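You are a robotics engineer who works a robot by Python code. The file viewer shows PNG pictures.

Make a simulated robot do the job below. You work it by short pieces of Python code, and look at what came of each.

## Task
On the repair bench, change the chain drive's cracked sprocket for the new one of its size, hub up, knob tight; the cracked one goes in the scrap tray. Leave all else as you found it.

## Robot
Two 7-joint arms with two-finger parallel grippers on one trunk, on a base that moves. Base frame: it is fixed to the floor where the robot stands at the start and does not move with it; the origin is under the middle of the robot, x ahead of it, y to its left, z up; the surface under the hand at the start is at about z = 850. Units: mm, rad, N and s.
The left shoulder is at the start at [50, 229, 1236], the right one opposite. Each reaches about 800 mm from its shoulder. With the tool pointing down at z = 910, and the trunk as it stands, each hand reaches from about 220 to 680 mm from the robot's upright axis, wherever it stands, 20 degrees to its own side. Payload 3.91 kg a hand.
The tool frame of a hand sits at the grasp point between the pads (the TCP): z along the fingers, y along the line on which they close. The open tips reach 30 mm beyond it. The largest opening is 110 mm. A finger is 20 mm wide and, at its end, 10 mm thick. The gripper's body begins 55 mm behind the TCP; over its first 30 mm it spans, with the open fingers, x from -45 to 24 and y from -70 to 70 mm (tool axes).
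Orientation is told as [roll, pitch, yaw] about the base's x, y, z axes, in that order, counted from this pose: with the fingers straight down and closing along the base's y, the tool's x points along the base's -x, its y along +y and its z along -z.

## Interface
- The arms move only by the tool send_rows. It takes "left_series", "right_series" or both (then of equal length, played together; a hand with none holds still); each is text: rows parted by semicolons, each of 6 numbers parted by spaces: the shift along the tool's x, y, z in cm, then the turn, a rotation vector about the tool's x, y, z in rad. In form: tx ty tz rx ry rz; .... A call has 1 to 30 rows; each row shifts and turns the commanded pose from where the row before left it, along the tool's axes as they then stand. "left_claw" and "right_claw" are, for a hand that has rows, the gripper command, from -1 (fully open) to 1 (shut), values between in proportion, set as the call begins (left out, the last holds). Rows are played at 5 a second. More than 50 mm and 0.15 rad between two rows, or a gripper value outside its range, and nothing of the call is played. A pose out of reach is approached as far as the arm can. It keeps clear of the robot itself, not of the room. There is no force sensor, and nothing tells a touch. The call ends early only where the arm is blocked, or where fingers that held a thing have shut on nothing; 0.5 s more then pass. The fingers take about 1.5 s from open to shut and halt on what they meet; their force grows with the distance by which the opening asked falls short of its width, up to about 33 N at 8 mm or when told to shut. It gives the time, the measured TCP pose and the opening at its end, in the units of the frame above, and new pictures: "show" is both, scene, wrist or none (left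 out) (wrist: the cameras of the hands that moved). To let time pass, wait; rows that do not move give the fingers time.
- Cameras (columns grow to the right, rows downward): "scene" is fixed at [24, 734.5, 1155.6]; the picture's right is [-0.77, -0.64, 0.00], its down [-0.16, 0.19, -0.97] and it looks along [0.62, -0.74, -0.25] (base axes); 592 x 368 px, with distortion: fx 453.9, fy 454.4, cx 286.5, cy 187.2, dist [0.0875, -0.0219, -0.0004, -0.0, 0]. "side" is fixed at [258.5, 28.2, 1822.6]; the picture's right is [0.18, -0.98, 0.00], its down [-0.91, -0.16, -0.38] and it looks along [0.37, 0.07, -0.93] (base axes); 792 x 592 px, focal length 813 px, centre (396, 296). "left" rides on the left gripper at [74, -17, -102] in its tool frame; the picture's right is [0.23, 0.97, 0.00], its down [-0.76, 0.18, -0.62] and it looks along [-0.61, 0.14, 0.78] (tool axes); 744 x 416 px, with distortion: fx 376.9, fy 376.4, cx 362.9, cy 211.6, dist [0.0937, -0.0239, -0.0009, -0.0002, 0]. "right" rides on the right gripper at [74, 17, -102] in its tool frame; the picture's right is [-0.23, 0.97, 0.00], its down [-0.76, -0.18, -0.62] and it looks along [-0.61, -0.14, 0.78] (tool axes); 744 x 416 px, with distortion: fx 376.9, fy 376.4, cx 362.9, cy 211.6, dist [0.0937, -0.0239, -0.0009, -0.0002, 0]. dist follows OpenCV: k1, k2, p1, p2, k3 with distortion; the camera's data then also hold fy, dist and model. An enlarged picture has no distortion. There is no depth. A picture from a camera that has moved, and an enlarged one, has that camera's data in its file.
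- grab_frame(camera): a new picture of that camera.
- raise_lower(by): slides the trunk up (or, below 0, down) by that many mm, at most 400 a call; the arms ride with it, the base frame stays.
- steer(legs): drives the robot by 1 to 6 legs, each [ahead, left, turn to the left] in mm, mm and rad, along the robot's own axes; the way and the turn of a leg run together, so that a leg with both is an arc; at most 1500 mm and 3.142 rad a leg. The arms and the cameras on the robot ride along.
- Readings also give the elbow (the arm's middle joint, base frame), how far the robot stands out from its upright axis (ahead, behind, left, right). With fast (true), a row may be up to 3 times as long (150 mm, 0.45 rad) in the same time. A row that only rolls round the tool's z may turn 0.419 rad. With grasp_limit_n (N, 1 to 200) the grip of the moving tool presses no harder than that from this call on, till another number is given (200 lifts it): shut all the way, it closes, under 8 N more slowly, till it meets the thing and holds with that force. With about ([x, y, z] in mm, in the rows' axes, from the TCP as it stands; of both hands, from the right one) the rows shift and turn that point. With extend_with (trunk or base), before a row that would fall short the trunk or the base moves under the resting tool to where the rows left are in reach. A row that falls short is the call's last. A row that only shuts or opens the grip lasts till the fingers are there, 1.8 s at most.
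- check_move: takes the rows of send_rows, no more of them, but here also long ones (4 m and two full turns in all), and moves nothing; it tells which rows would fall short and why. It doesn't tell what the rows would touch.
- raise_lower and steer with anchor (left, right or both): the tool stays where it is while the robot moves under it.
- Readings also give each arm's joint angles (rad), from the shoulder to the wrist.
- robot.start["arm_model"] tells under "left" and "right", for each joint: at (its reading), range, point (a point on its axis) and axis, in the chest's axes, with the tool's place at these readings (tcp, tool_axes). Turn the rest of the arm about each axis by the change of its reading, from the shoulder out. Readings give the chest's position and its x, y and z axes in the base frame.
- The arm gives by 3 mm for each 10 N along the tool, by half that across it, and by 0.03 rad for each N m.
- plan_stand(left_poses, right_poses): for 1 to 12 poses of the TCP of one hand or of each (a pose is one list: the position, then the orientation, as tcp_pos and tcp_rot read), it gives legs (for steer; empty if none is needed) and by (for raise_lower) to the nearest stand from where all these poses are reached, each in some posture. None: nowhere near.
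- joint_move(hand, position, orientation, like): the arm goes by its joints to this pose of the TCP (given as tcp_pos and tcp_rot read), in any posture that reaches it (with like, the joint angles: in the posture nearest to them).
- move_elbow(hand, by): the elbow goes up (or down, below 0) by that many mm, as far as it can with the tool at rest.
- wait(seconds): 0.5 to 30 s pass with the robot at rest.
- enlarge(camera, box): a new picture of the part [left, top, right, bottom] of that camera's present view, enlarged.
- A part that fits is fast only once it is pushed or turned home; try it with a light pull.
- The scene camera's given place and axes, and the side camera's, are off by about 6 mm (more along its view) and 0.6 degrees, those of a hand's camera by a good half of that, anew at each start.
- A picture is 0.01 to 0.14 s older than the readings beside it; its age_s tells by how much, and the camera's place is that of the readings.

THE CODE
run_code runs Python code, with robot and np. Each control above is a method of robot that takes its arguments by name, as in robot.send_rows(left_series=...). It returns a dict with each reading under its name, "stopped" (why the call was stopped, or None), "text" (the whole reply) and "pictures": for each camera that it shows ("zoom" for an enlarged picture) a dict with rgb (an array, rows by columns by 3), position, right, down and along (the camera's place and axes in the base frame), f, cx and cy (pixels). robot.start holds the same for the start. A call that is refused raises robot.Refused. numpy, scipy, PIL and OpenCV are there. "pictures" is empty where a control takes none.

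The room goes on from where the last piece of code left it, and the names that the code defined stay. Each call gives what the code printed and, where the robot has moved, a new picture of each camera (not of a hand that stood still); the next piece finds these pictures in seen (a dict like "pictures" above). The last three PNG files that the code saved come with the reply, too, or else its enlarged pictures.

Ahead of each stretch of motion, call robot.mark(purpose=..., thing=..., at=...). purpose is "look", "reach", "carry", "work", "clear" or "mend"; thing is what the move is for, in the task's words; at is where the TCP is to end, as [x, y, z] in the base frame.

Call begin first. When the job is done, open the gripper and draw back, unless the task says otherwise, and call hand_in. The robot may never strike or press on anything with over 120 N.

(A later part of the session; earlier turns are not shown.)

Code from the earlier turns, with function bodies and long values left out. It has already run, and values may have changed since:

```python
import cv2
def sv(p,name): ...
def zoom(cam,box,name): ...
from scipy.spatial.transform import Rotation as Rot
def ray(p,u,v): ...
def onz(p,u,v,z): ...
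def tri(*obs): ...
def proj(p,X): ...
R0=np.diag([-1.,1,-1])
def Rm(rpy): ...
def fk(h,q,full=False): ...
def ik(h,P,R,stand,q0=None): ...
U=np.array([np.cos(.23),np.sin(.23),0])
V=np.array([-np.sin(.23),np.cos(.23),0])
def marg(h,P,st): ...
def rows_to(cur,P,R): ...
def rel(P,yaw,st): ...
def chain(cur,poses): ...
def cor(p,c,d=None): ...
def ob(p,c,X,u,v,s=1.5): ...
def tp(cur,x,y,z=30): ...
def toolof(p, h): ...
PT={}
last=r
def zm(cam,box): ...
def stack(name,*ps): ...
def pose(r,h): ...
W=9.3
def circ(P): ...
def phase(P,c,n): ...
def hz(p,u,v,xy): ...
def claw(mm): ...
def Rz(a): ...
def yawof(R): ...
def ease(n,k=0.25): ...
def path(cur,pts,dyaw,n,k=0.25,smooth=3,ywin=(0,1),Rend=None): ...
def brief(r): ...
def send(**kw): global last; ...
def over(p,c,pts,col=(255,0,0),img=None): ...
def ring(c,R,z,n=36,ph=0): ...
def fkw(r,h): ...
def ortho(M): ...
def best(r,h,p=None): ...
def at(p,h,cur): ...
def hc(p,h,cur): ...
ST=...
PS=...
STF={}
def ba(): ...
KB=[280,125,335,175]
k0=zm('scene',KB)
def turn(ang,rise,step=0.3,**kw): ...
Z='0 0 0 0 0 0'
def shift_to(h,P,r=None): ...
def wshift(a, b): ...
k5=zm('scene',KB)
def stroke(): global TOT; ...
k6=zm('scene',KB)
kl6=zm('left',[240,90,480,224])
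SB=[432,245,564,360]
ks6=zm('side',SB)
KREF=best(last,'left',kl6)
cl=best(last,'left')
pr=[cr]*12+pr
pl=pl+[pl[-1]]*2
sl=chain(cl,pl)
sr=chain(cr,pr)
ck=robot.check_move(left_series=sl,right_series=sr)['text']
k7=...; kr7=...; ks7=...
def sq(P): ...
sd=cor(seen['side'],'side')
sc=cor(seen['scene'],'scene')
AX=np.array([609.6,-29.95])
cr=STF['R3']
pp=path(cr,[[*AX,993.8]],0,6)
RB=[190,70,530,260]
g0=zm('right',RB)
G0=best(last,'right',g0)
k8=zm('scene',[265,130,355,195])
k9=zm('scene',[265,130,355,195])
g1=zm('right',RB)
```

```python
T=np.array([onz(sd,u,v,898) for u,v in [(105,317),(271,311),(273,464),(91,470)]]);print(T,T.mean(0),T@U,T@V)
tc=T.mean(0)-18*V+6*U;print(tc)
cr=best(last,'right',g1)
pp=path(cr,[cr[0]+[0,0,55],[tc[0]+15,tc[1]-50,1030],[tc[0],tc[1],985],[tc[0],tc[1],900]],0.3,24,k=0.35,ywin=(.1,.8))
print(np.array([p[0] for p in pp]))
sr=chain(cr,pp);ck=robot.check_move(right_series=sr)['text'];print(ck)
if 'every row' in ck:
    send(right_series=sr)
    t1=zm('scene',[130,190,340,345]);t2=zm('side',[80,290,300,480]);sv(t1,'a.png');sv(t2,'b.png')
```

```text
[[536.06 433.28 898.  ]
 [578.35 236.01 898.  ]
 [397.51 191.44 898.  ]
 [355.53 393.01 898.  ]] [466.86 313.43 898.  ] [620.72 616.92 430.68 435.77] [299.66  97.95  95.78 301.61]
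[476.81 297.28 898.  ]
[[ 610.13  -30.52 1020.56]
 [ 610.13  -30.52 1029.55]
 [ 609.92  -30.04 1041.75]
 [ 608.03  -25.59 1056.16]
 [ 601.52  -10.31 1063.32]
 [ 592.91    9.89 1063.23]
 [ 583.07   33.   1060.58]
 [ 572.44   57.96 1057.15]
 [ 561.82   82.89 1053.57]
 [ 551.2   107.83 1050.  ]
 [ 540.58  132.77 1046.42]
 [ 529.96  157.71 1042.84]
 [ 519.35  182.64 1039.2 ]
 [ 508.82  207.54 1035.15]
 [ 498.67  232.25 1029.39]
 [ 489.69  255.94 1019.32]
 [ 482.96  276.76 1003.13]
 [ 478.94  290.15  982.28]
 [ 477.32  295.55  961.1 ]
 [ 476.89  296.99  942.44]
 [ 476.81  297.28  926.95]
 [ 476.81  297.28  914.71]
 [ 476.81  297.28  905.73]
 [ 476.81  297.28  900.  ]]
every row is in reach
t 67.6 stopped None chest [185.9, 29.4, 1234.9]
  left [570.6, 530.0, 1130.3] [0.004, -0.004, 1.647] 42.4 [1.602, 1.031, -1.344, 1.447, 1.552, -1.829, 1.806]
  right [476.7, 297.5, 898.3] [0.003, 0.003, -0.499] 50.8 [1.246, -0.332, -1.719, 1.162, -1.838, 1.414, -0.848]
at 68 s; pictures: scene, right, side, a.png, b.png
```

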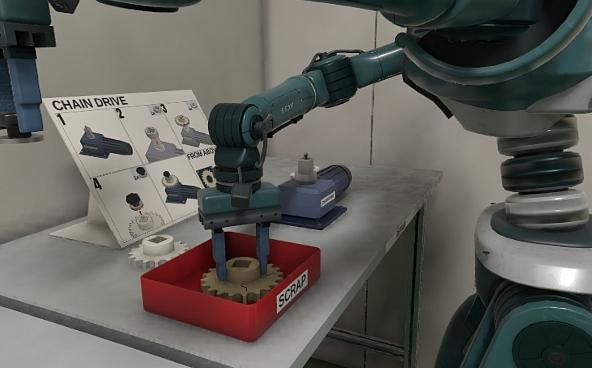

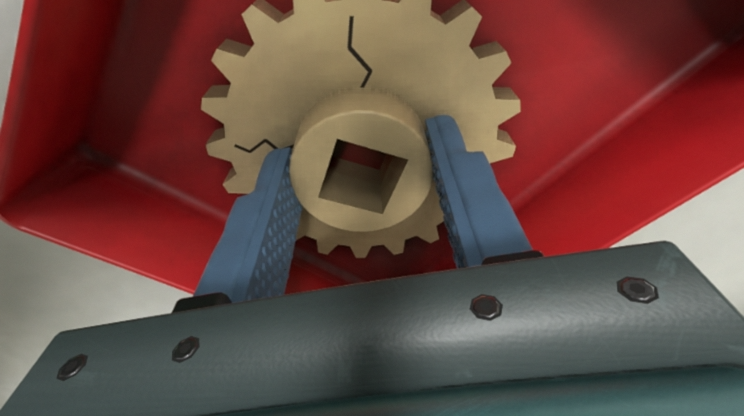

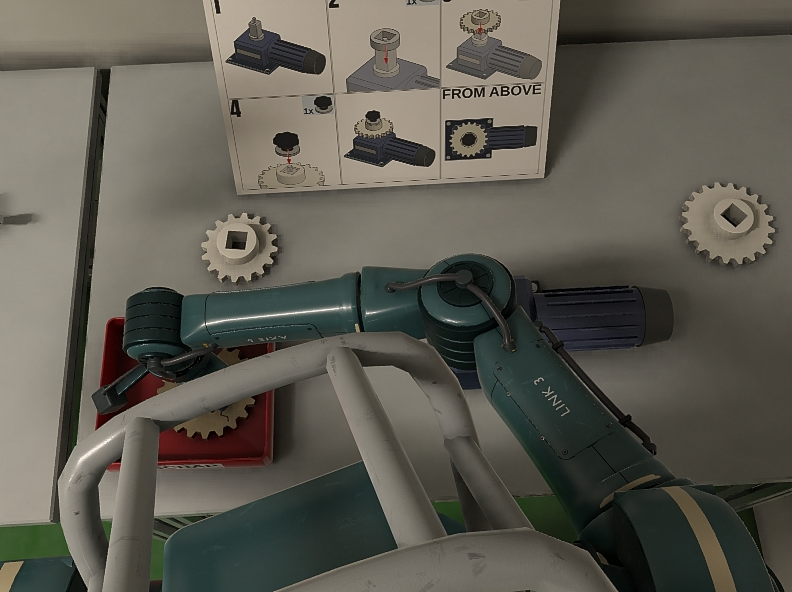

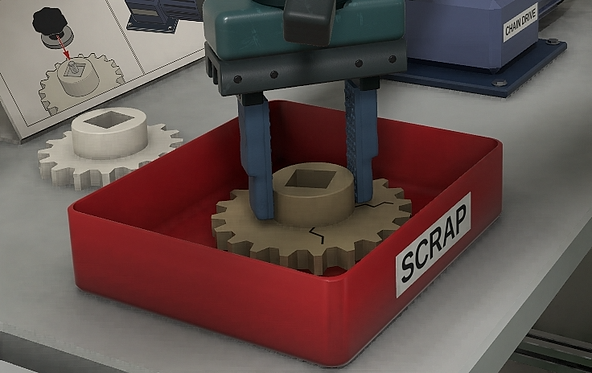

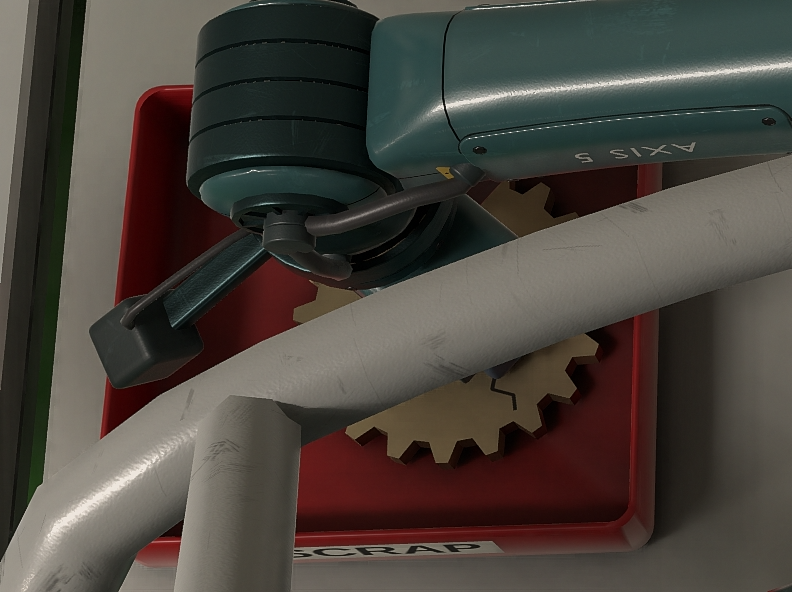

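```python
send(right_series='0 0 0.22 0 0 0')
robot.mark(purpose='clear',thing='cracked sprocket',at=[477,297,896])
send(right_series=Z,right_claw=claw(76))
g2=zm('right',RB)
cr=best(last,'right',g2);NEW=np.array([819.8,-325.8]);yg=-0.118
pp=path(cr,[cr[0]+[0,0,110],[560,100,1075],[680,-140,1075],[*NEW,1010],[*NEW,938]],yg-yawof(cr[1]),27,k=0.25,ywin=(.1,.9))
sr=chain(cr,pp);ck=robot.check_move(right_series=sr)['text'];print(ck,max(np.linalg.norm(a[0]-b[0]) for a,b in zip(pp,pp[1:])))
if 'every row' in ck:
    robot.mark(purpose='reach',thing='new 20-tooth sprocket',at=[820,-326,893])
    send(right_series=sr)
    n0=zm('right',[190,10,530,200]);sv(n0,'a.png');sv(g2,'b.png')
    ks10=zm('side',SB);k10=zm('scene',[280,135,335,185]);stack('c.png',ks10,k10)
```

```text
t 67.9 stopped None chest [185.8, 29.3, 1234.9]
  left [570.6, 529.8, 1130.4] [0.004, -0.004, 1.647] 42.4 [1.602, 1.031, -1.344, 1.447, 1.552, -1.829, 1.806]
  right [478.1, 298.5, 900.0] [0.003, 0.002, -0.499] 50.8 [1.244, -0.333, -1.721, 1.161, -1.84, 1.41, -0.848]
t 68.7 stopped None chest [185.8, 29.3, 1234.9]
  left [570.5, 529.9, 1130.4] [0.004, -0.004, 1.647] 42.4 [1.602, 1.031, -1.344, 1.447, 1.552, -1.829, 1.806]
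  right [478.2, 298.0, 897.0] [0.003, 0.001, -0.499] 76.0 [1.243, -0.333, -1.724, 1.159, -1.843, 1.408, -0.846]
every row is in reach 40.21726194344424
t 74.5 stopped None chest [185.8, 29.3, 1234.9]
  left [570.6, 529.8, 1130.5] [0.004, -0.004, 1.647] 42.4 [1.602, 1.031, -1.344, 1.447, 1.552, -1.829, 1.806]
  right [822.7, -324.9, 940.1] [-0.007, 0.004, -0.115] 76.0 [1.274, 0.981, -1.419, 0.963, -1.658, 1.403, -2.794]
at 75 s; pictures: scene, right, side, a.png, b.png, c.png
```

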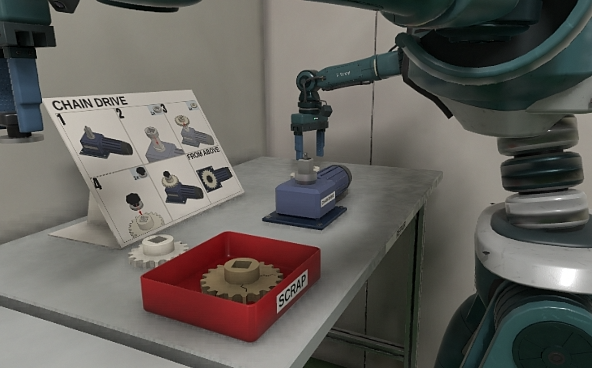

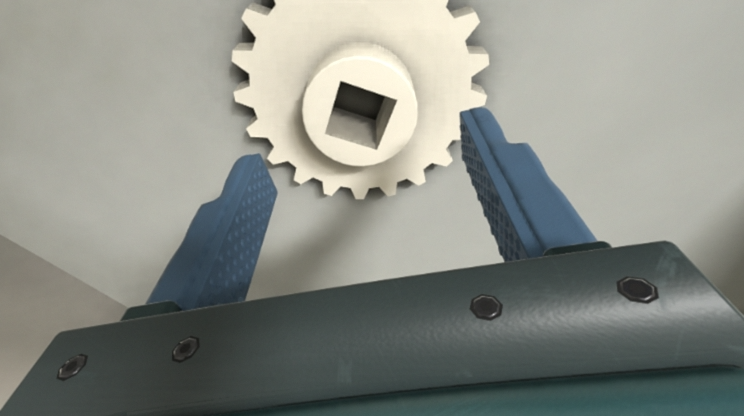

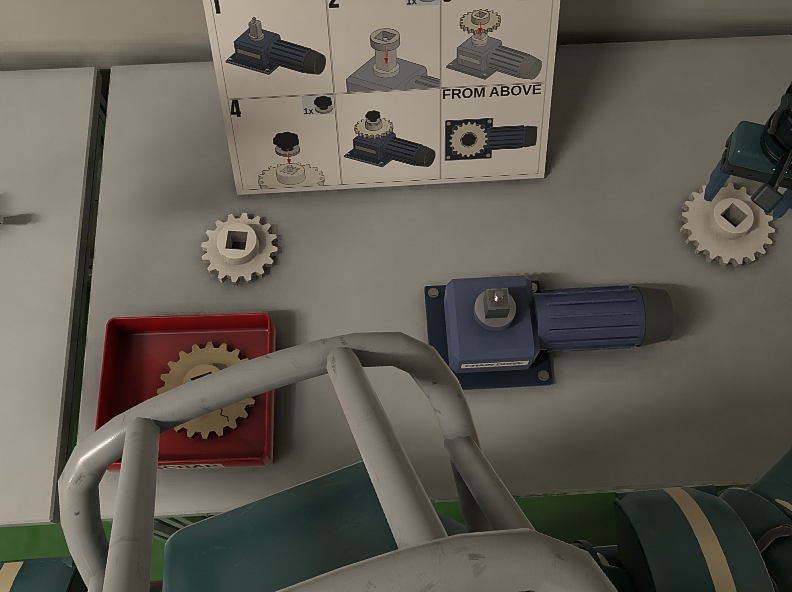

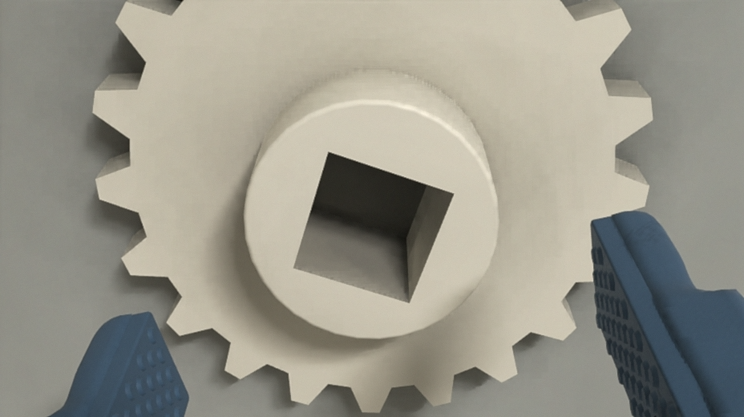

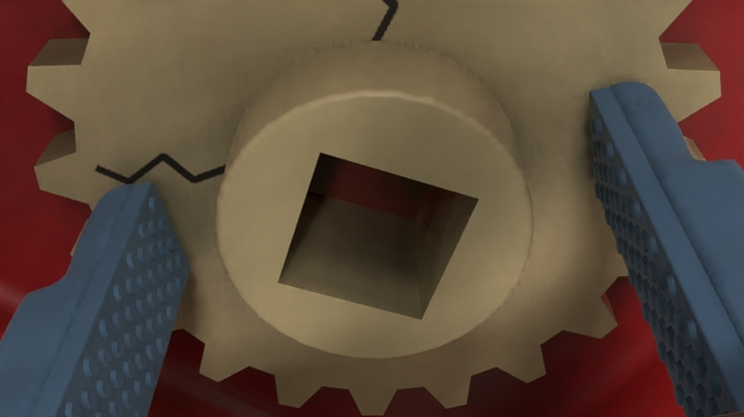

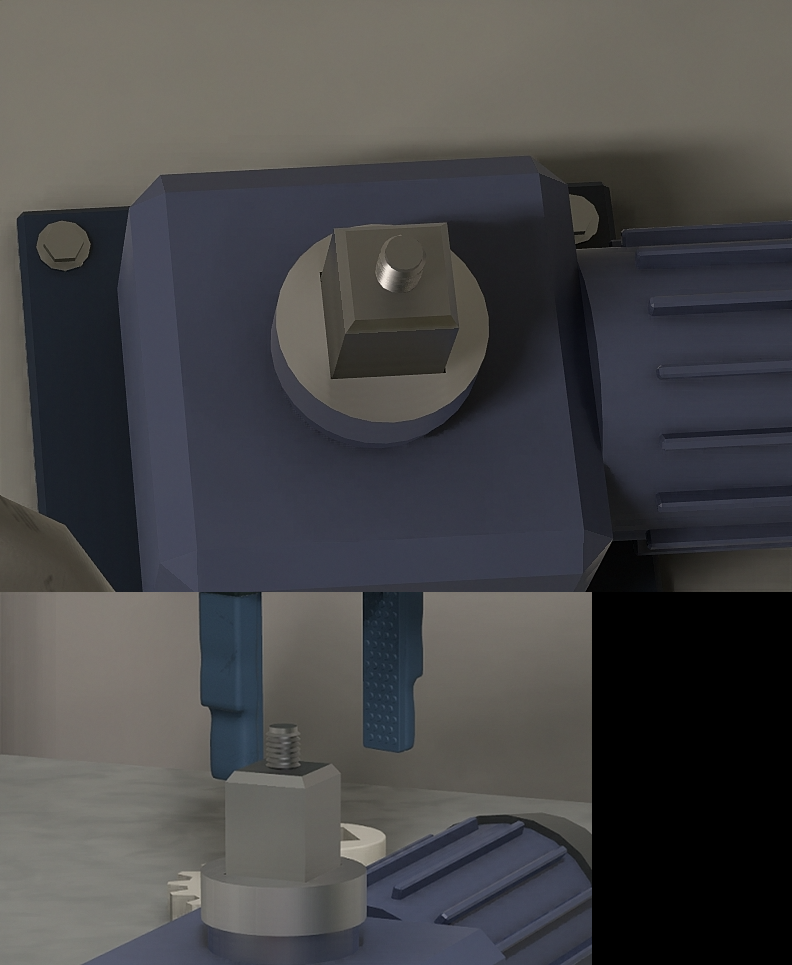

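```python
def refine(p,pts,w=4):
    g=cv2.cvtColor(p['rgb'],cv2.COLOR_RGB2GRAY).astype(np.float32)
    from scipy.ndimage import map_coordinates
    pts=np.array(pts,float);lines=[]
    for i in range(4):
        a,b=pts[i],pts[(i+1)%4];d=(b-a)/np.linalg.norm(b-a);n=np.array([-d[1],d[0]]);Q=[]
        for t in np.linspace(.12,.88,30):
            s=np.arange(-w,w+.01,.25);X=a+(b-a)*t+s[:,None]*n;v=map_coordinates(g,[X[:,1],X[:,0]],order=1);gr=np.abs(np.gradient(v))**3
            Q.append(a+(b-a)*t+n*(gr@s/gr.sum()))
        Q=np.array(Q);c=Q.mean(0);nn=np.linalg.svd(Q-c)[2][1];lines.append((nn,nn@c))
    return np.array([np.linalg.solve([lines[i-1][0],lines[i][0]],[lines[i-1][1],lines[i][1]]) for i in range(4)])
def hole(p,cur,pts,size=25.6):
    pts=refine(p,pts);q=hc(p,'right',cur);z0=q['position'][2]
    c,a,s=sq([onz(q,u,v,z0-100) for u,v in pts]);z=z0-100*size/s
    c,a,s=sq([onz(q,u,v,z) for u,v in pts]);return c,a,cur[1].T@(c-cur[0]),round((a-np.degrees(yawof(cur[1])))%90,2)
print('old above',hole(kr7,STF['R3'],[(339,165),(461,204),(417,310),(303,277)]))
H0=hole(g0,G0,[(321,149),(478,195),(422,314),(279,277)]);print('old held',H0)
cr=best(last,'right',n0)
Hn=hole(n0,cr,[(328,152),(454,194),(409,302),(293,268)]);print('new',Hn,cr[0])
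```

```text
old above (array([609.56, -30.18, 980.28]), np.float64(13.09), array([-1.41,  0.65, 61.47]), np.float64(58.69))
old held (array([610.14, -30.3 , 979.88]), np.float64(13.15), array([-0.37, -0.17, 13.44]), np.float64(58.75))
new (array([ 820.17, -325.18,  881.3 ]), np.float64(-37.97), array([ 2.3 , -0.34, 58.91]), np.float64(58.59)) [ 822.69 -324.71  940.2 ]
at 75 s; pictures: none, as the robot has not moved
```

```python
pp=path(cr,[Hn[0]+[0,0,13.6]],-0.002,6)
send(right_series=chain(cr,pp),right_claw=claw(66))
send(right_series=Z,right_claw=1)
n1=zm('right',RB);cr=best(last,'right',n1);sv(n1,'a.png')
if 48<last['right_opening']<53:
    pp=path(cr,[cr[0]+[0,0,90],[AX[0]+70,AX[1]-100,1066],[*AX,1068],[*AX,1031]],-0.797-yawof(cr[1]),22,k=0.35,ywin=(.12,.85))
    print(np.array([p[0] for p in pp]))
    sr=chain(cr,pp);ck=robot.check_move(right_series=sr)['text'];print(ck)
    if 'every row' in ck:
        robot.mark(purpose='carry',thing='new 20-tooth sprocket',at=[610,-30,994])
        send(right_series=sr)
        n2=zm('right',RB);stack('a.png',n1,n2)
        ks11=zm('side',SB);k11=zm('scene',KB);sv(ks11,'b.png');sv(k11,'c.png')
```

```text
t 76.0 stopped None chest [185.8, 29.2, 1234.8]
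  left [570.5, 529.8, 1130.5] [0.004, -0.004, 1.647] 42.4 [1.602, 1.031, -1.344, 1.447, 1.552, -1.829, 1.806]
  right [819.2, -323.7, 895.2] [-0.002, -0.002, -0.113] 66.1 [1.189, 0.949, -1.422, 0.913, -1.648, 1.304, -2.815]
t 77.1 stopped None chest [185.8, 29.3, 1234.8]
  left [570.5, 529.9, 1130.4] [0.004, -0.004, 1.647] 42.4 [1.602, 1.031, -1.344, 1.447, 1.552, -1.829, 1.806]
  right [819.5, -323.5, 895.3] [-0.002, -0.002, -0.113] 51.0 [1.189, 0.948, -1.422, 0.911, -1.648, 1.304, -2.815]
[[ 819.21 -324.18  901.  ]
 [ 819.21 -324.18  911.  ]
 [ 819.21 -324.18  924.77]
 [ 818.77 -323.57  942.27]
 [ 816.7  -320.68  963.21]
 [ 808.73 -309.6   983.71]
 [ 794.2  -289.38  998.04]
 [ 778.4  -267.4  1008.46]
 [ 762.38 -245.11 1017.83]
 [ 746.35 -222.81 1027.16]
 [ 730.32 -200.51 1036.49]
 [ 714.26 -178.16 1045.65]
 [ 698.14 -155.68 1054.35]
 [ 681.81 -132.8  1061.45]
 [ 665.22 -109.33 1065.28]
 [ 648.68  -85.77 1066.88]
 [ 634.3   -65.24 1066.95]
 [ 622.13  -47.86 1065.35]
 [ 612.85  -34.59 1059.38]
 [ 609.67  -30.05 1047.22]
 [ 609.6   -29.95 1037.23]
 [ 609.6   -29.95 1031.  ]]
every row is in reach
t 81.9 stopped None chest [185.9, 29.3, 1234.7]
  left [570.6, 529.8, 1130.4] [0.004, -0.004, 1.647] 42.4 [1.602, 1.031, -1.344, 1.447, 1.552, -1.831, 1.806]
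  right [610.8, -30.9, 1032.5] [0.007, 0.007, -0.794] 51.0 [1.382, 0.817, -1.391, 2.053, -1.667, 1.656, -0.871]
at 82 s; pictures: scene, right, side, a.png, b.png, c.png
```

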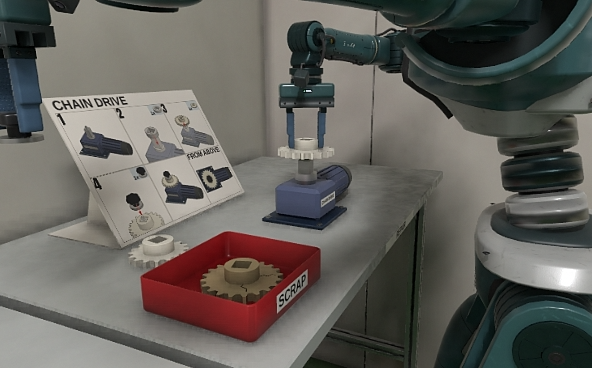

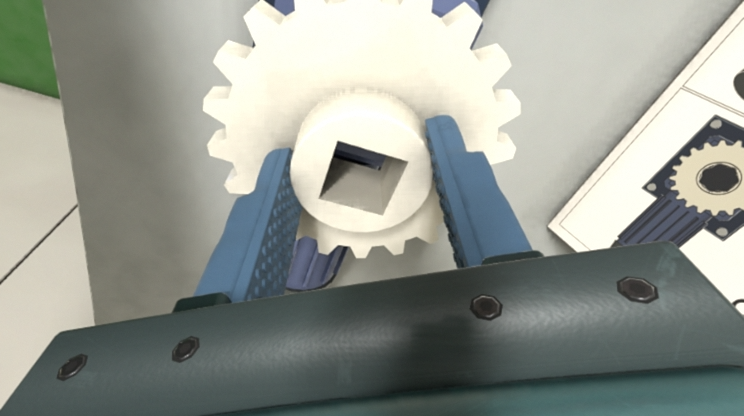

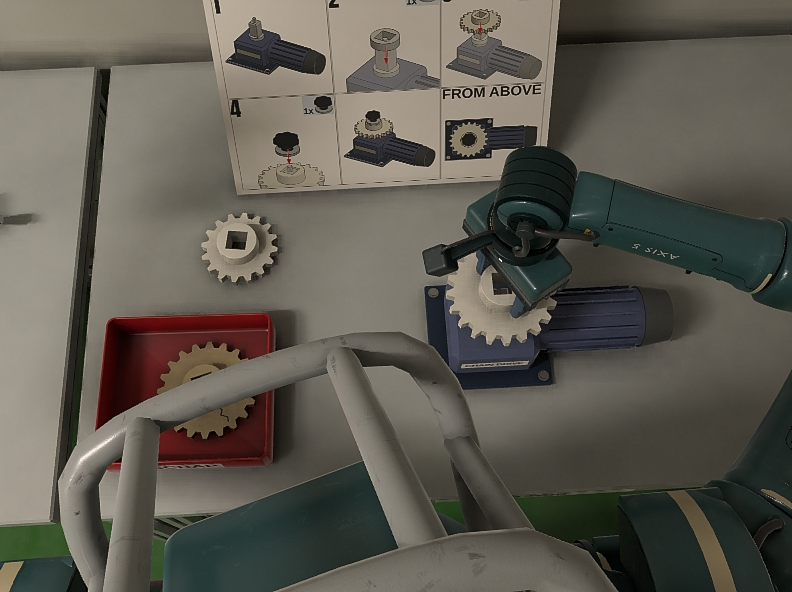

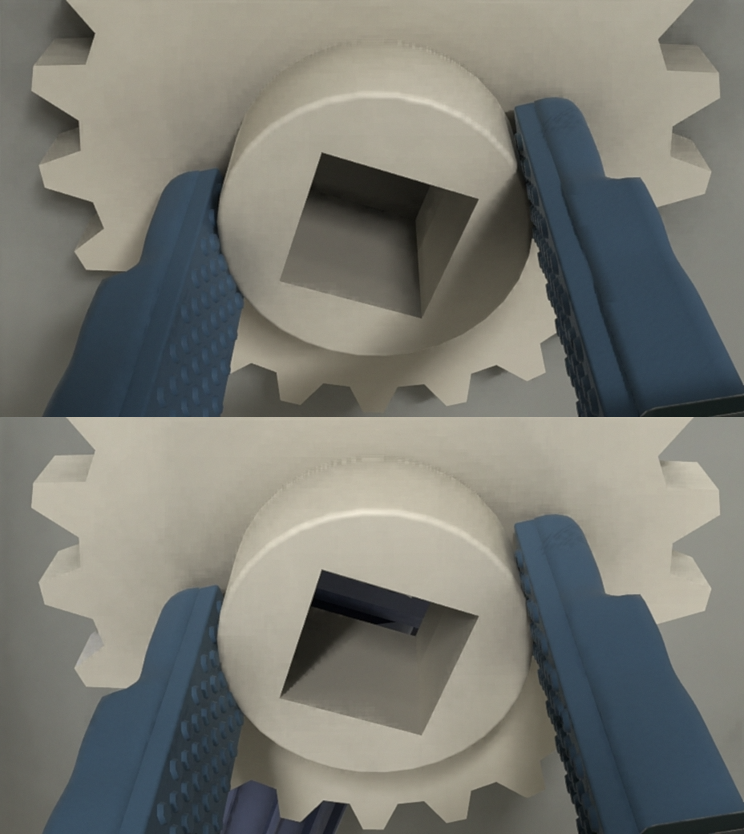

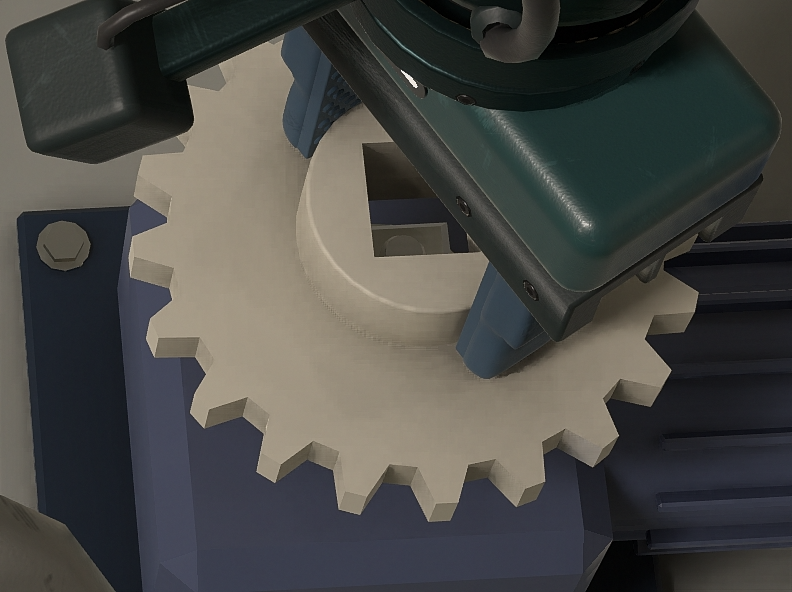

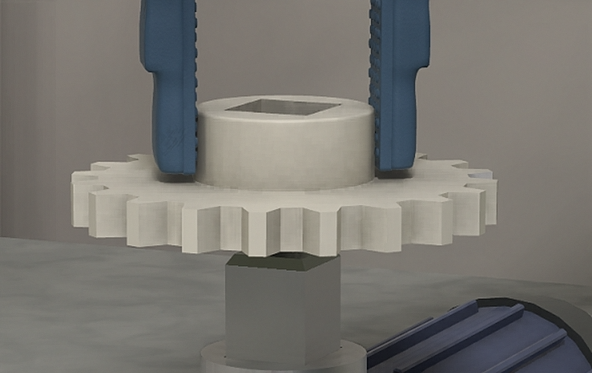

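```python
a_=cor(ks11,'side');b_=cor(k11,'scene')
D=[]
for n,uv1,uv2 in [('hBL',(362,143),(222,110)),('hFL',(374,257),(307,116))]:
    X,e=tri((a_,*uv1),(b_,*uv2));print(n,X,e,X-PT[n]);D.append(X-PT[n])
cr=best(last,'right',n2);H2=hole(n2,cr,[(322,152),(479,199),(422,318),(280,281)]);print(H2,cr[0],Rot.from_matrix(cr[1]@R0).as_euler('xyz').round(4).tolist())
P=[onz(a_,u,v,961+D[0][2]) for u,v in [(140,166),(134,249),(153,327),(199,399),(268,454),(352,486),(443,492),(531,471),(609,425),(666,359),(697,282)]];c=circ(P);print(c,phase(P,c[0],20))
```

```text
hBL [ 620.63  -16.17 1019.34] [np.float64(0.2), np.float64(0.2)] [ 1.44 -1.52 39.11]
hFL [ 595.26  -22.07 1019.29] [np.float64(0.1), np.float64(0.1)] [ 1.   -1.52 38.88]
(array([ 611.6 ,  -32.36, 1017.77]), np.float64(13.02), array([-1.52, -0.3 , 14.2 ]), np.float64(58.56)) [ 610.75  -31.2  1031.98] [0.007, 0.007, -0.7949]
(array([611.59, -30.33]), np.float64(60.09), np.float64(0.6)) -3.7268357721499643
at 82 s; pictures: none, as the robot has not moved
```

```python
p1=cr[0]+[-1.4,1.7,-5];Rt=Rm([0,0,yawof(cr[1])])
pp=[((cr[0]+p1)/2,ortho(cr[1]+Rt)),(p1,Rt),(p1+[0,0,-3],Rt),(p1+[0,0,-6.5],Rt),(p1+[0,0,-10],Rt)]
send(right_series=chain(cr,pp))
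k12=zm('scene',KB);n3=zm('right',RB)
def imshift(a,b,box):
    x0,y0,x1,y1=box;f=lambda p:cv2.cvtColor(p['rgb'],cv2.COLOR_RGB2GRAY).astype(np.float32)
    m=cv2.matchTemplate(f(b),f(a)[y0:y1,x0:x1],cv2.TM_CCOEFF_NORMED);_,v,_,l=cv2.minMaxLoc(m);return l[0]-x0,l[1]-y0,round(v,2)
sh=imshift(k11,k12,(205,92,365,135));print(sh)
if sh[1]>43:
    rest=38.9-sh[1]/3.5+1.2;print('rest',rest)
    send(right_series=';'.join('0 0 %.3f 0 0 0'%(rest*x/10) for x in (.22,.26,.24,.17,.11)))
    k13=zm('scene',KB);n4=zm('right',RB);ks13=zm('side',SB)
    stack('a.png',k12,k13,k7);stack('b.png',n4,g0);sv(ks13,'c.png')
else:
    sv(k12,'a.png');sv(n3,'b.png')
```

```text
t 83.3 stopped None chest [185.9, 29.3, 1234.7]
  left [570.6, 529.9, 1130.3] [0.004, -0.004, 1.647] 42.4 [1.602, 1.031, -1.344, 1.447, 1.552, -1.831, 1.806]
  right [609.0, -28.8, 1017.2] [-0.004, -0.002, -0.794] 51.0 [1.356, 0.805, -1.414, 2.047, -1.702, 1.642, -0.864]
(0, 54, 0.85)
rest 24.671428571428567
t 84.5 stopped None chest [185.8, 29.3, 1234.7]
  left [570.5, 529.9, 1130.5] [0.004, -0.004, 1.647] 42.4 [1.602, 1.031, -1.344, 1.447, 1.552, -1.831, 1.806]
  right [610.1, -29.2, 994.0] [-0.002, -0.002, -0.794] 51.0 [1.312, 0.801, -1.442, 2.037, -1.758, 1.602, -0.871]
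at 84 s; pictures: scene, right, side, a.png, b.png, c.png
```

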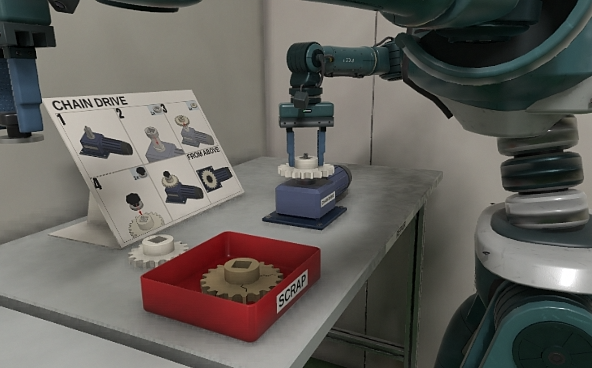

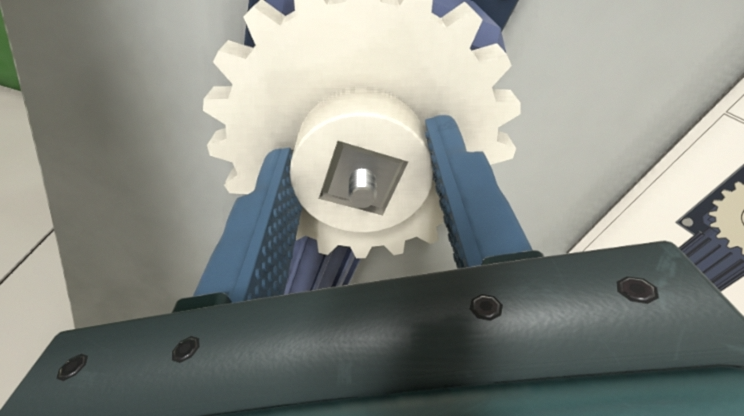

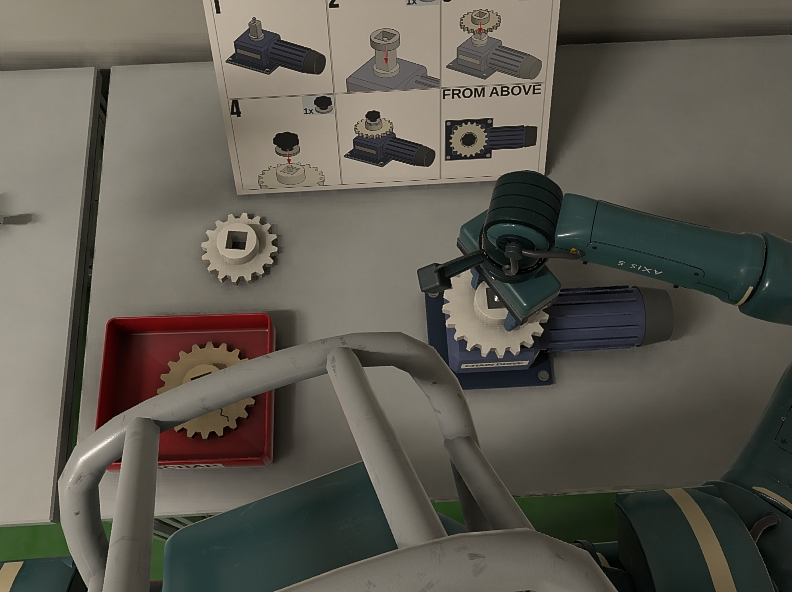

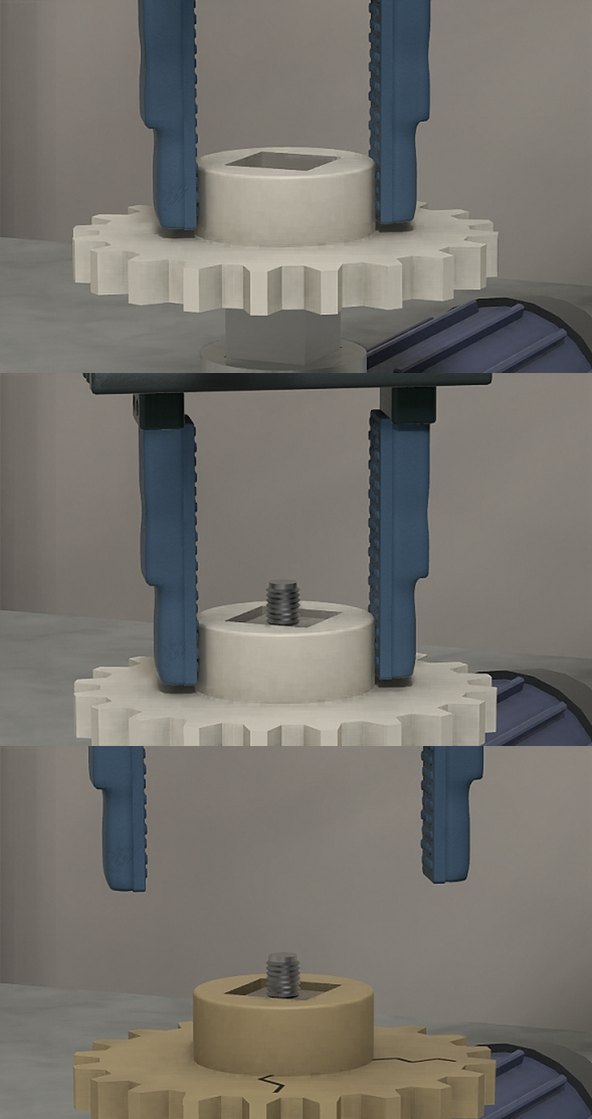

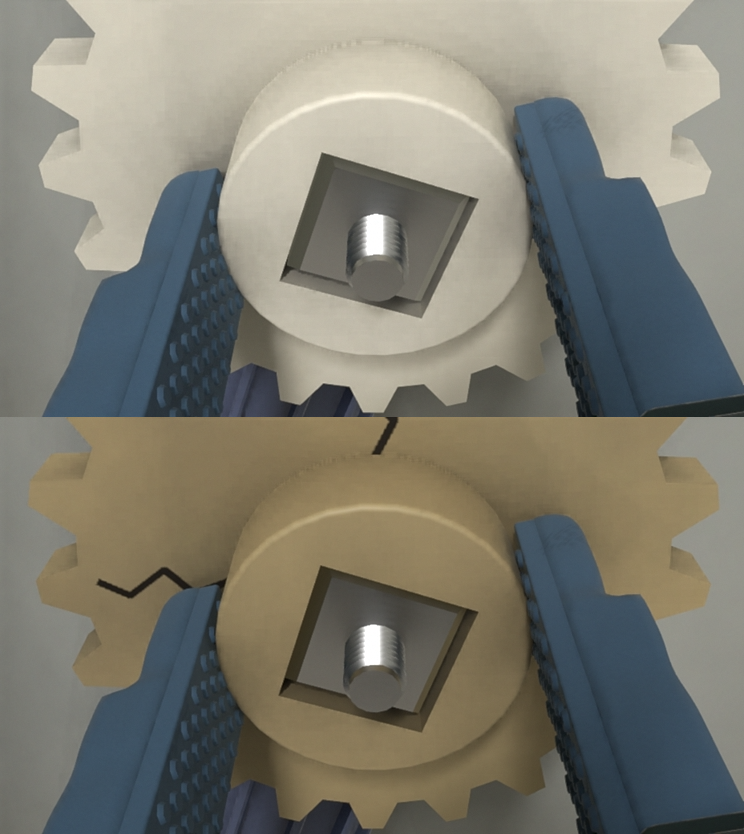

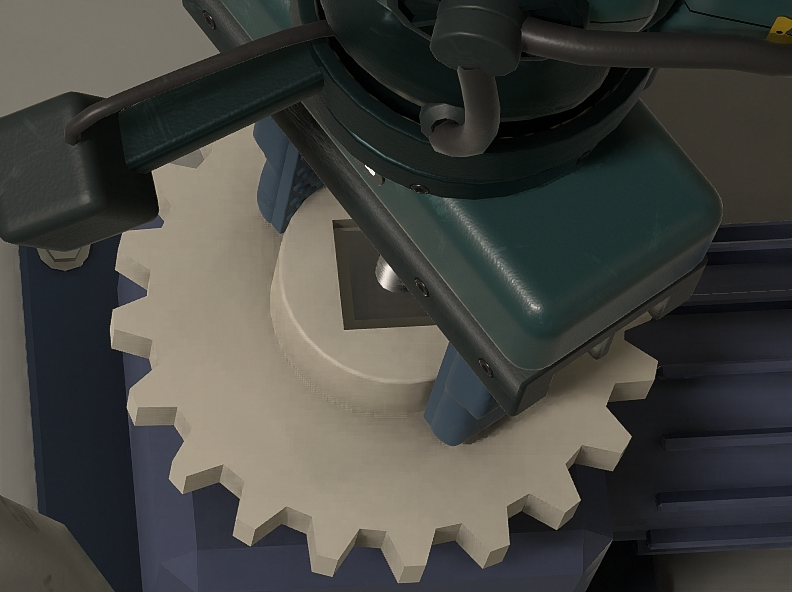

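```python
robot.mark(purpose='clear',thing='new sprocket',at=[600,-330,1110])
send(right_series=Z,right_claw=claw(80))
cr=best(last,'right');cl=best(last,'left')
pr=path(cr,[cr[0]+[0,0,75],[600,-330,1110]],0.5,16,k=0.3,ywin=(.15,1))
pl=path(cl,[KREF[0]+[0,0,65],KREF[0]+[0,0,6.5]],1.653-yawof(cl[1]),24,k=0.35)
pl=[cl]*3+pl;pr=pr+[pr[-1]]*(len(pl)-len(pr))
print([int(np.linalg.norm(a[0]-b[0])) for a,b in zip(pl,pr)])
sl=chain(cl,pl);sr=chain(cr,pr)
ck=robot.check_move(left_series=sl,right_series=sr)['text'];print(ck)
if 'every row' in ck:
    robot.mark(purpose='carry',thing='knob',at=[610,-30,1027])
    send(left_series=sl,right_series=sr,right_claw=-1)
    k14=zm('scene',KB);ks14=zm('side',SB);kl14=zm('left',[240,90,480,224])
    stack('a.png',k6,k14);stack('b.png',ks6,ks14);stack('c.png',kl6,kl14);print(best(last,'left',kl14)[0],KREF[0])
```

```text
t 85.2 stopped None chest [185.8, 29.3, 1234.7]
  left [570.5, 529.9, 1130.4] [0.004, -0.004, 1.647] 42.4 [1.602, 1.031, -1.344, 1.447, 1.552, -1.831, 1.806]
  right [609.6, -29.8, 992.6] [-0.002, -0.003, -0.799] 79.8 [1.311, 0.805, -1.443, 2.039, -1.759, 1.6, -0.864]
[575, 573, 570, 567, 579, 592, 601, 606, 607, 604, 599, 594, 585, 571, 550, 524, 490, 456, 423, 389, 358, 331, 311, 304, 305, 307, 309]
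every row is in reach
t 91.1 stopped None chest [185.7, 29.3, 1234.9]
  left [612.1, -29.8, 1041.1] [-0.005, 0.005, 1.656] 42.4 [1.517, -0.255, -1.524, 1.211, 1.497, -1.604, 2.862]
  right [601.2, -328.9, 1110.9] [0.0, -0.001, -0.299] 109.7 [1.484, 1.705, -1.269, 2.061, -1.457, 1.756, -2.218]
[ 612.    -29.91 1040.5 ] [ 610.97  -29.43 1031.27]
at 91 s; pictures: scene, right, left, side, a.png, b.png, c.png
```

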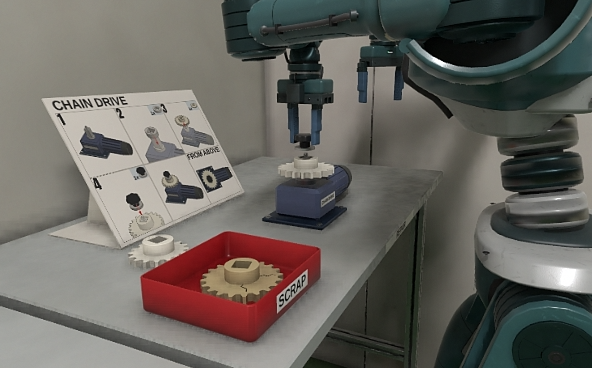

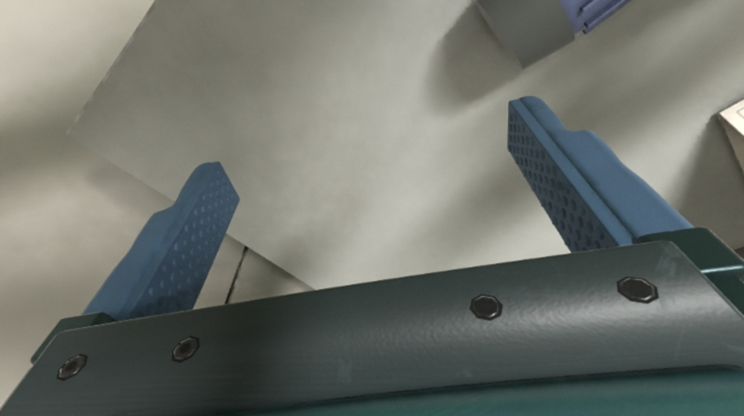

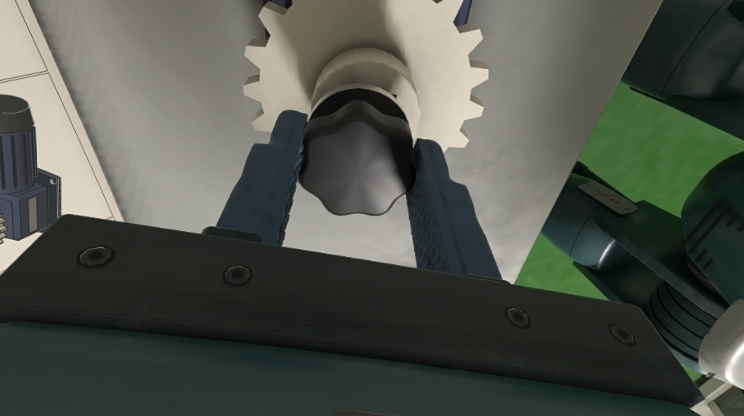

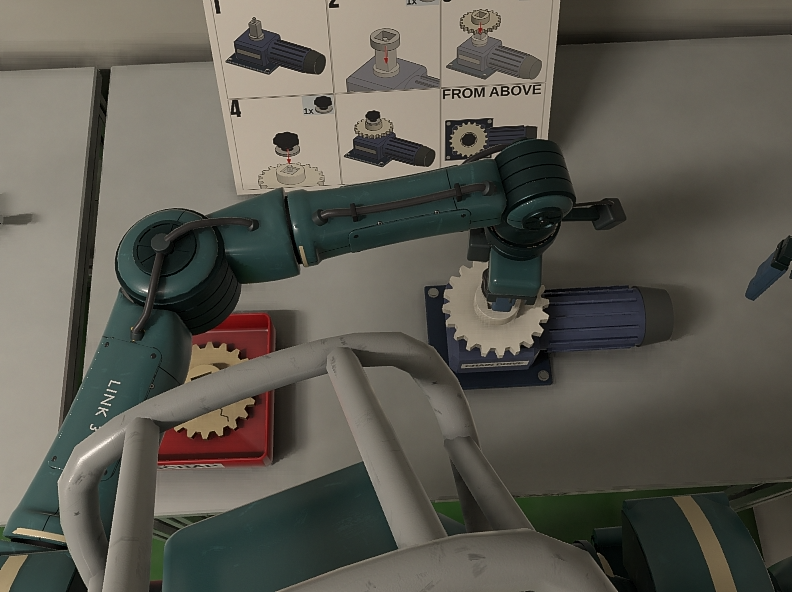

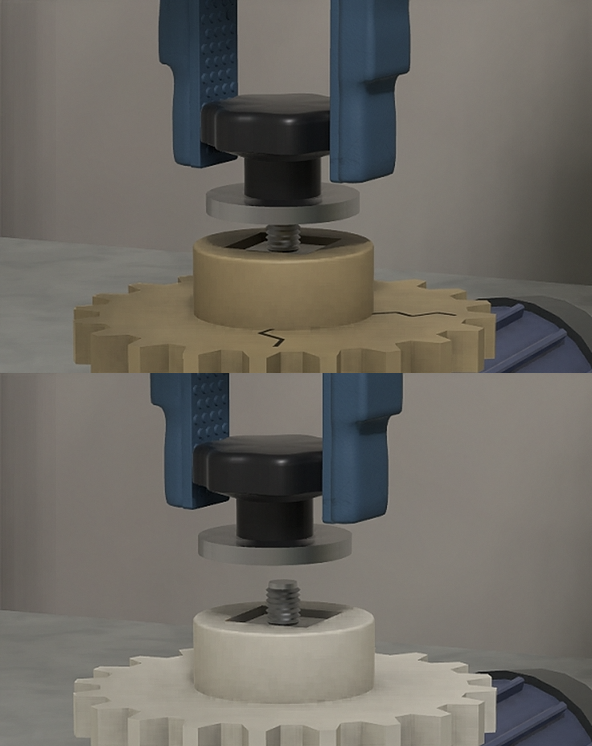

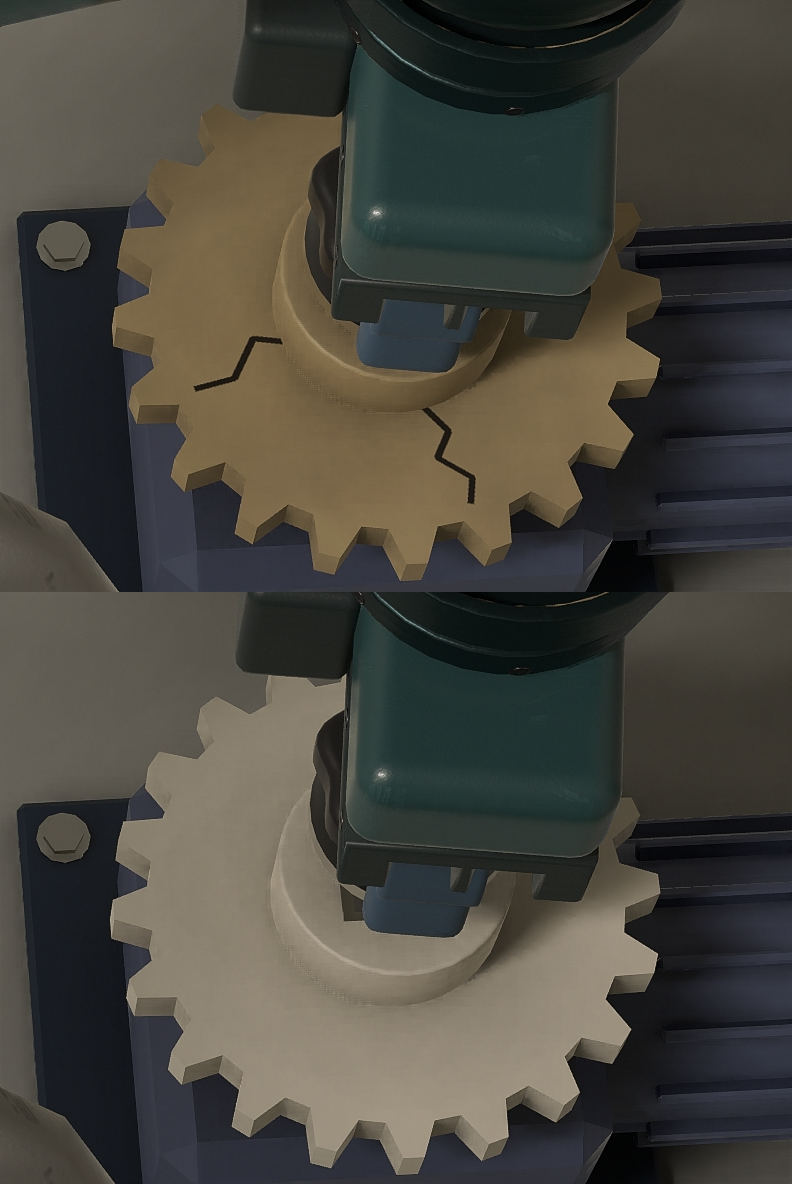

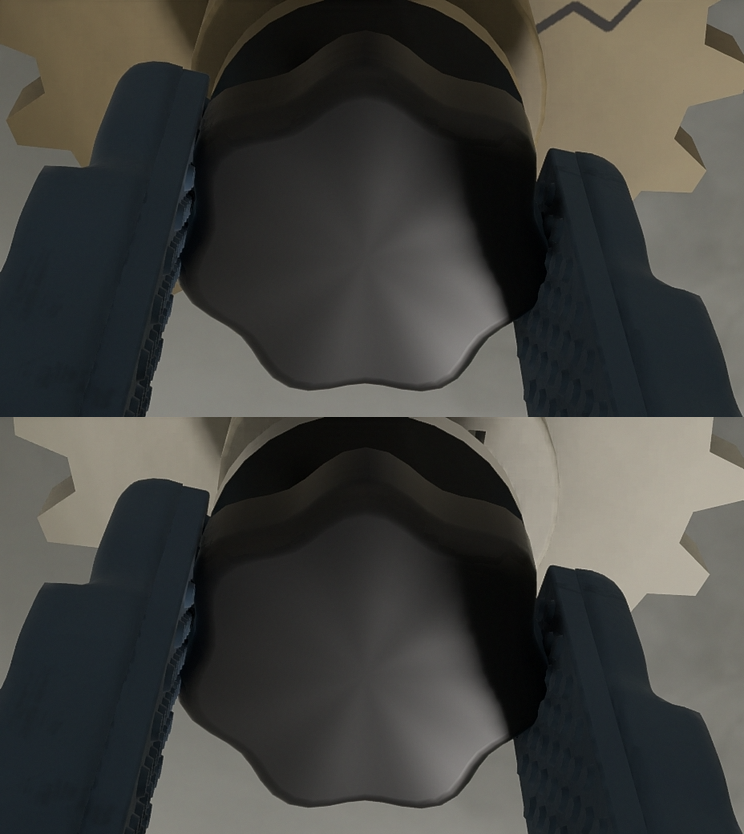

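```python
def imshift(a,b,box):
    x0,y0,x1,y1=box;f=lambda p:cv2.GaussianBlur(p['rgb'].astype(np.float32),(0,0),1)
    m=cv2.matchTemplate(f(b),f(a)[y0:y1,x0:x1],cv2.TM_CCOEFF_NORMED);_,v,_,(x,y)=cv2.minMaxLoc(m)
    sub=lambda a,b,c:0.5*(a-c)/(a-2*b+c)
    return np.array([x-x0+sub(*m[y,x-1:x+2]),y-y0+sub(*m[y-1:y+2,x])]),round(v,2)
def koff(k,ks):
    s1,v1=imshift(k6,k,(190,85,400,200));s2,v2=imshift(ks6,ks,(350,275,470,355))
    X0=np.r_[AX-[25,0],1015];A=cor(k6,'scene');B=cor(ks6,'side')
    X,e=tri((A,*(proj(A,X0)[0]+s1)),(B,*(proj(B,X0)[0]+s2)));print(s1,v1,s2,v2,e,'offset',X-X0);return X-X0
d=koff(k14,ks14)
cl=best(last,'left',kl14);Rt=Rm([0,0,yawof(cl[1])])
# level the hand about the washer, 38 mm along the fingers
w=tp(cl,0,0,30)-d;p1=w+[0,0,30]
pp=[(cl[0]*.5+(p1+[0,0,4])*.5,ortho(cl[1]+Rt)),(p1+[0,0,3.5],Rt),(p1+[0,0,1],Rt)]
if np.linalg.norm(d[:2])<4:
    send(left_series=chain(cl,pp))
    k15=zm('scene',KB);ks15=zm('side',SB);d=koff(k15,ks15);stack('a.png',k6,k15)
```

```text
[ -7.79 -32.01] 1.0 [  6.21 -29.07] 0.84 [np.float64(0.2), np.float64(0.2)] offset [2.91 0.06 8.79]
t 91.9 stopped None chest [185.8, 29.3, 1234.7]
  left [609.5, -30.0, 1032.3] [0.0, -0.002, 1.658] 42.4 [1.503, -0.255, -1.534, 1.218, 1.491, -1.6, 2.871]
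  right [601.2, -329.0, 1110.9] [0.0, -0.001, -0.299] 109.7 [1.484, 1.705, -1.267, 2.061, -1.457, 1.758, -2.218]
[ 3.78 -2.79] 1.0 [2.29 3.15] 0.92 [np.float64(0.0), np.float64(0.0)] offset [-0.94 -0.5   0.81]
at 92 s; pictures: scene, left, side, a.png
```

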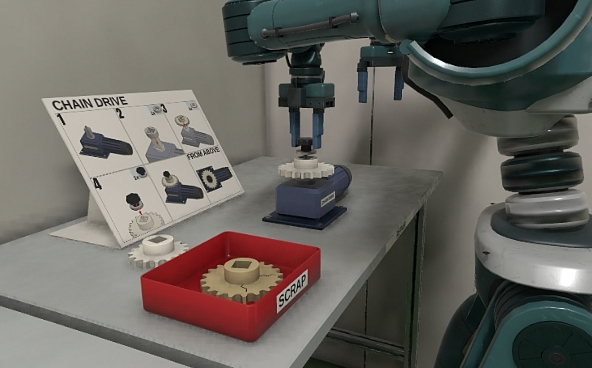

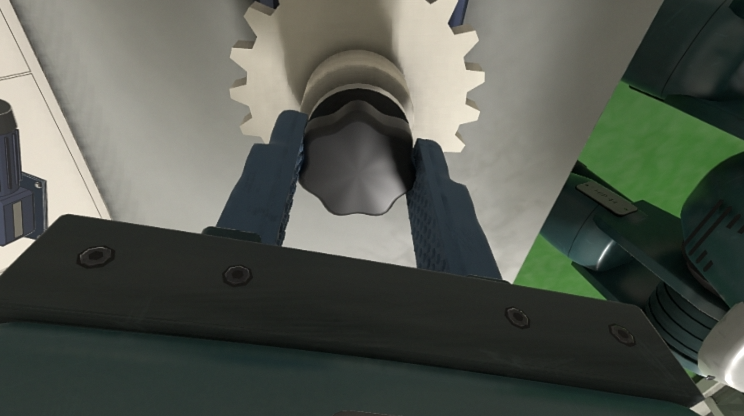

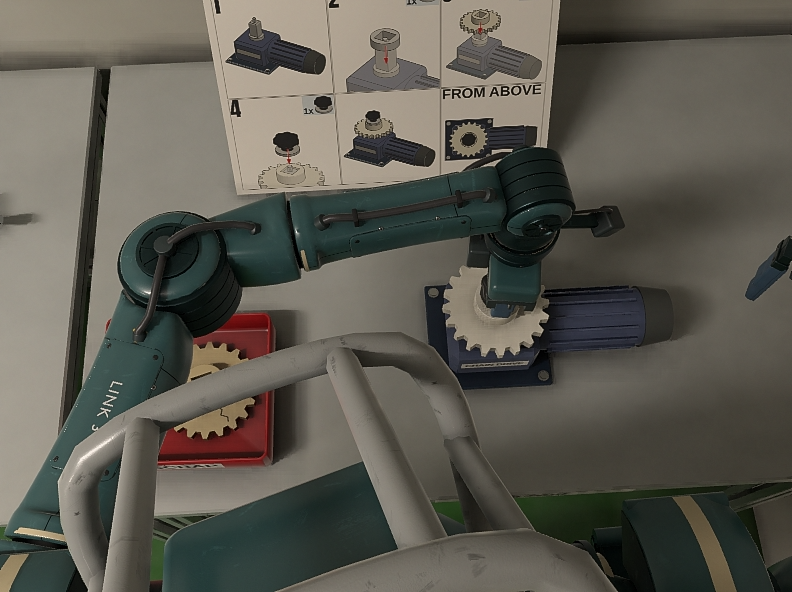

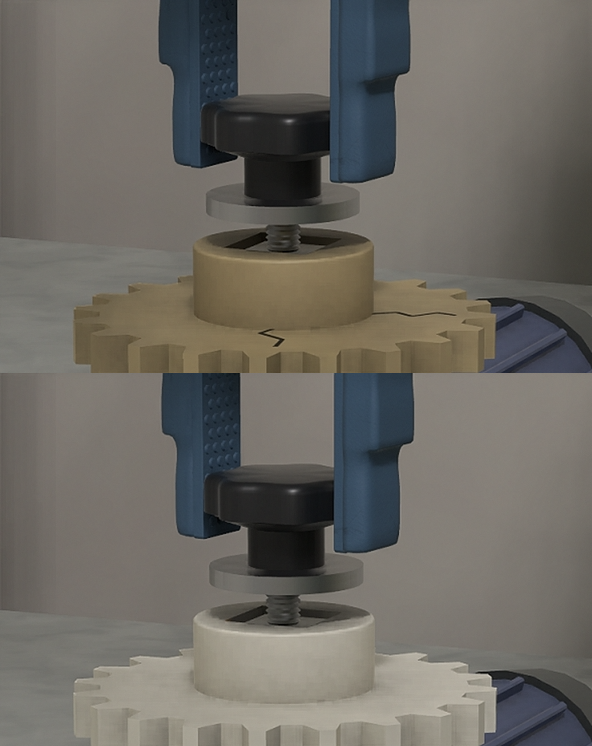

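```python
cl=best(last,'left')
pp=[(cl[0]+[.65,.4,-1],cl[1]),(cl[0]+[.65,.4,-3.5],cl[1]),(cl[0]+[.65,.4,-6],cl[1])]
send(left_series=chain(cl,pp))
k16=zm('scene',KB);ks16=zm('side',SB);d=koff(k16,ks16);stack('a.png',k5,k16)
def gap(k): return (239.45-wshift(k0,k)[1])/3.52
print('gap',gap(k16))
```

```text
t 92.8 stopped None chest [185.4, 29.2, 1234.8]
  left [610.7, -30.3, 1027.6] [-0.003, -0.001, 1.656] 42.4 [1.494, -0.255, -1.539, 1.215, 1.484, -1.593, 2.868]
  right [600.9, -329.1, 1111.1] [0.0, -0.001, -0.299] 109.7 [1.484, 1.705, -1.267, 2.061, -1.457, 1.758, -2.218]
[ 0.41 12.09] 1.0 [-0.88  6.9 ] 0.94 [np.float64(0.1), np.float64(0.1)] offset [-0.11 -0.21 -3.45]
gap 5.989236327444303
at 93 s; pictures: scene, left, side, a.png
```

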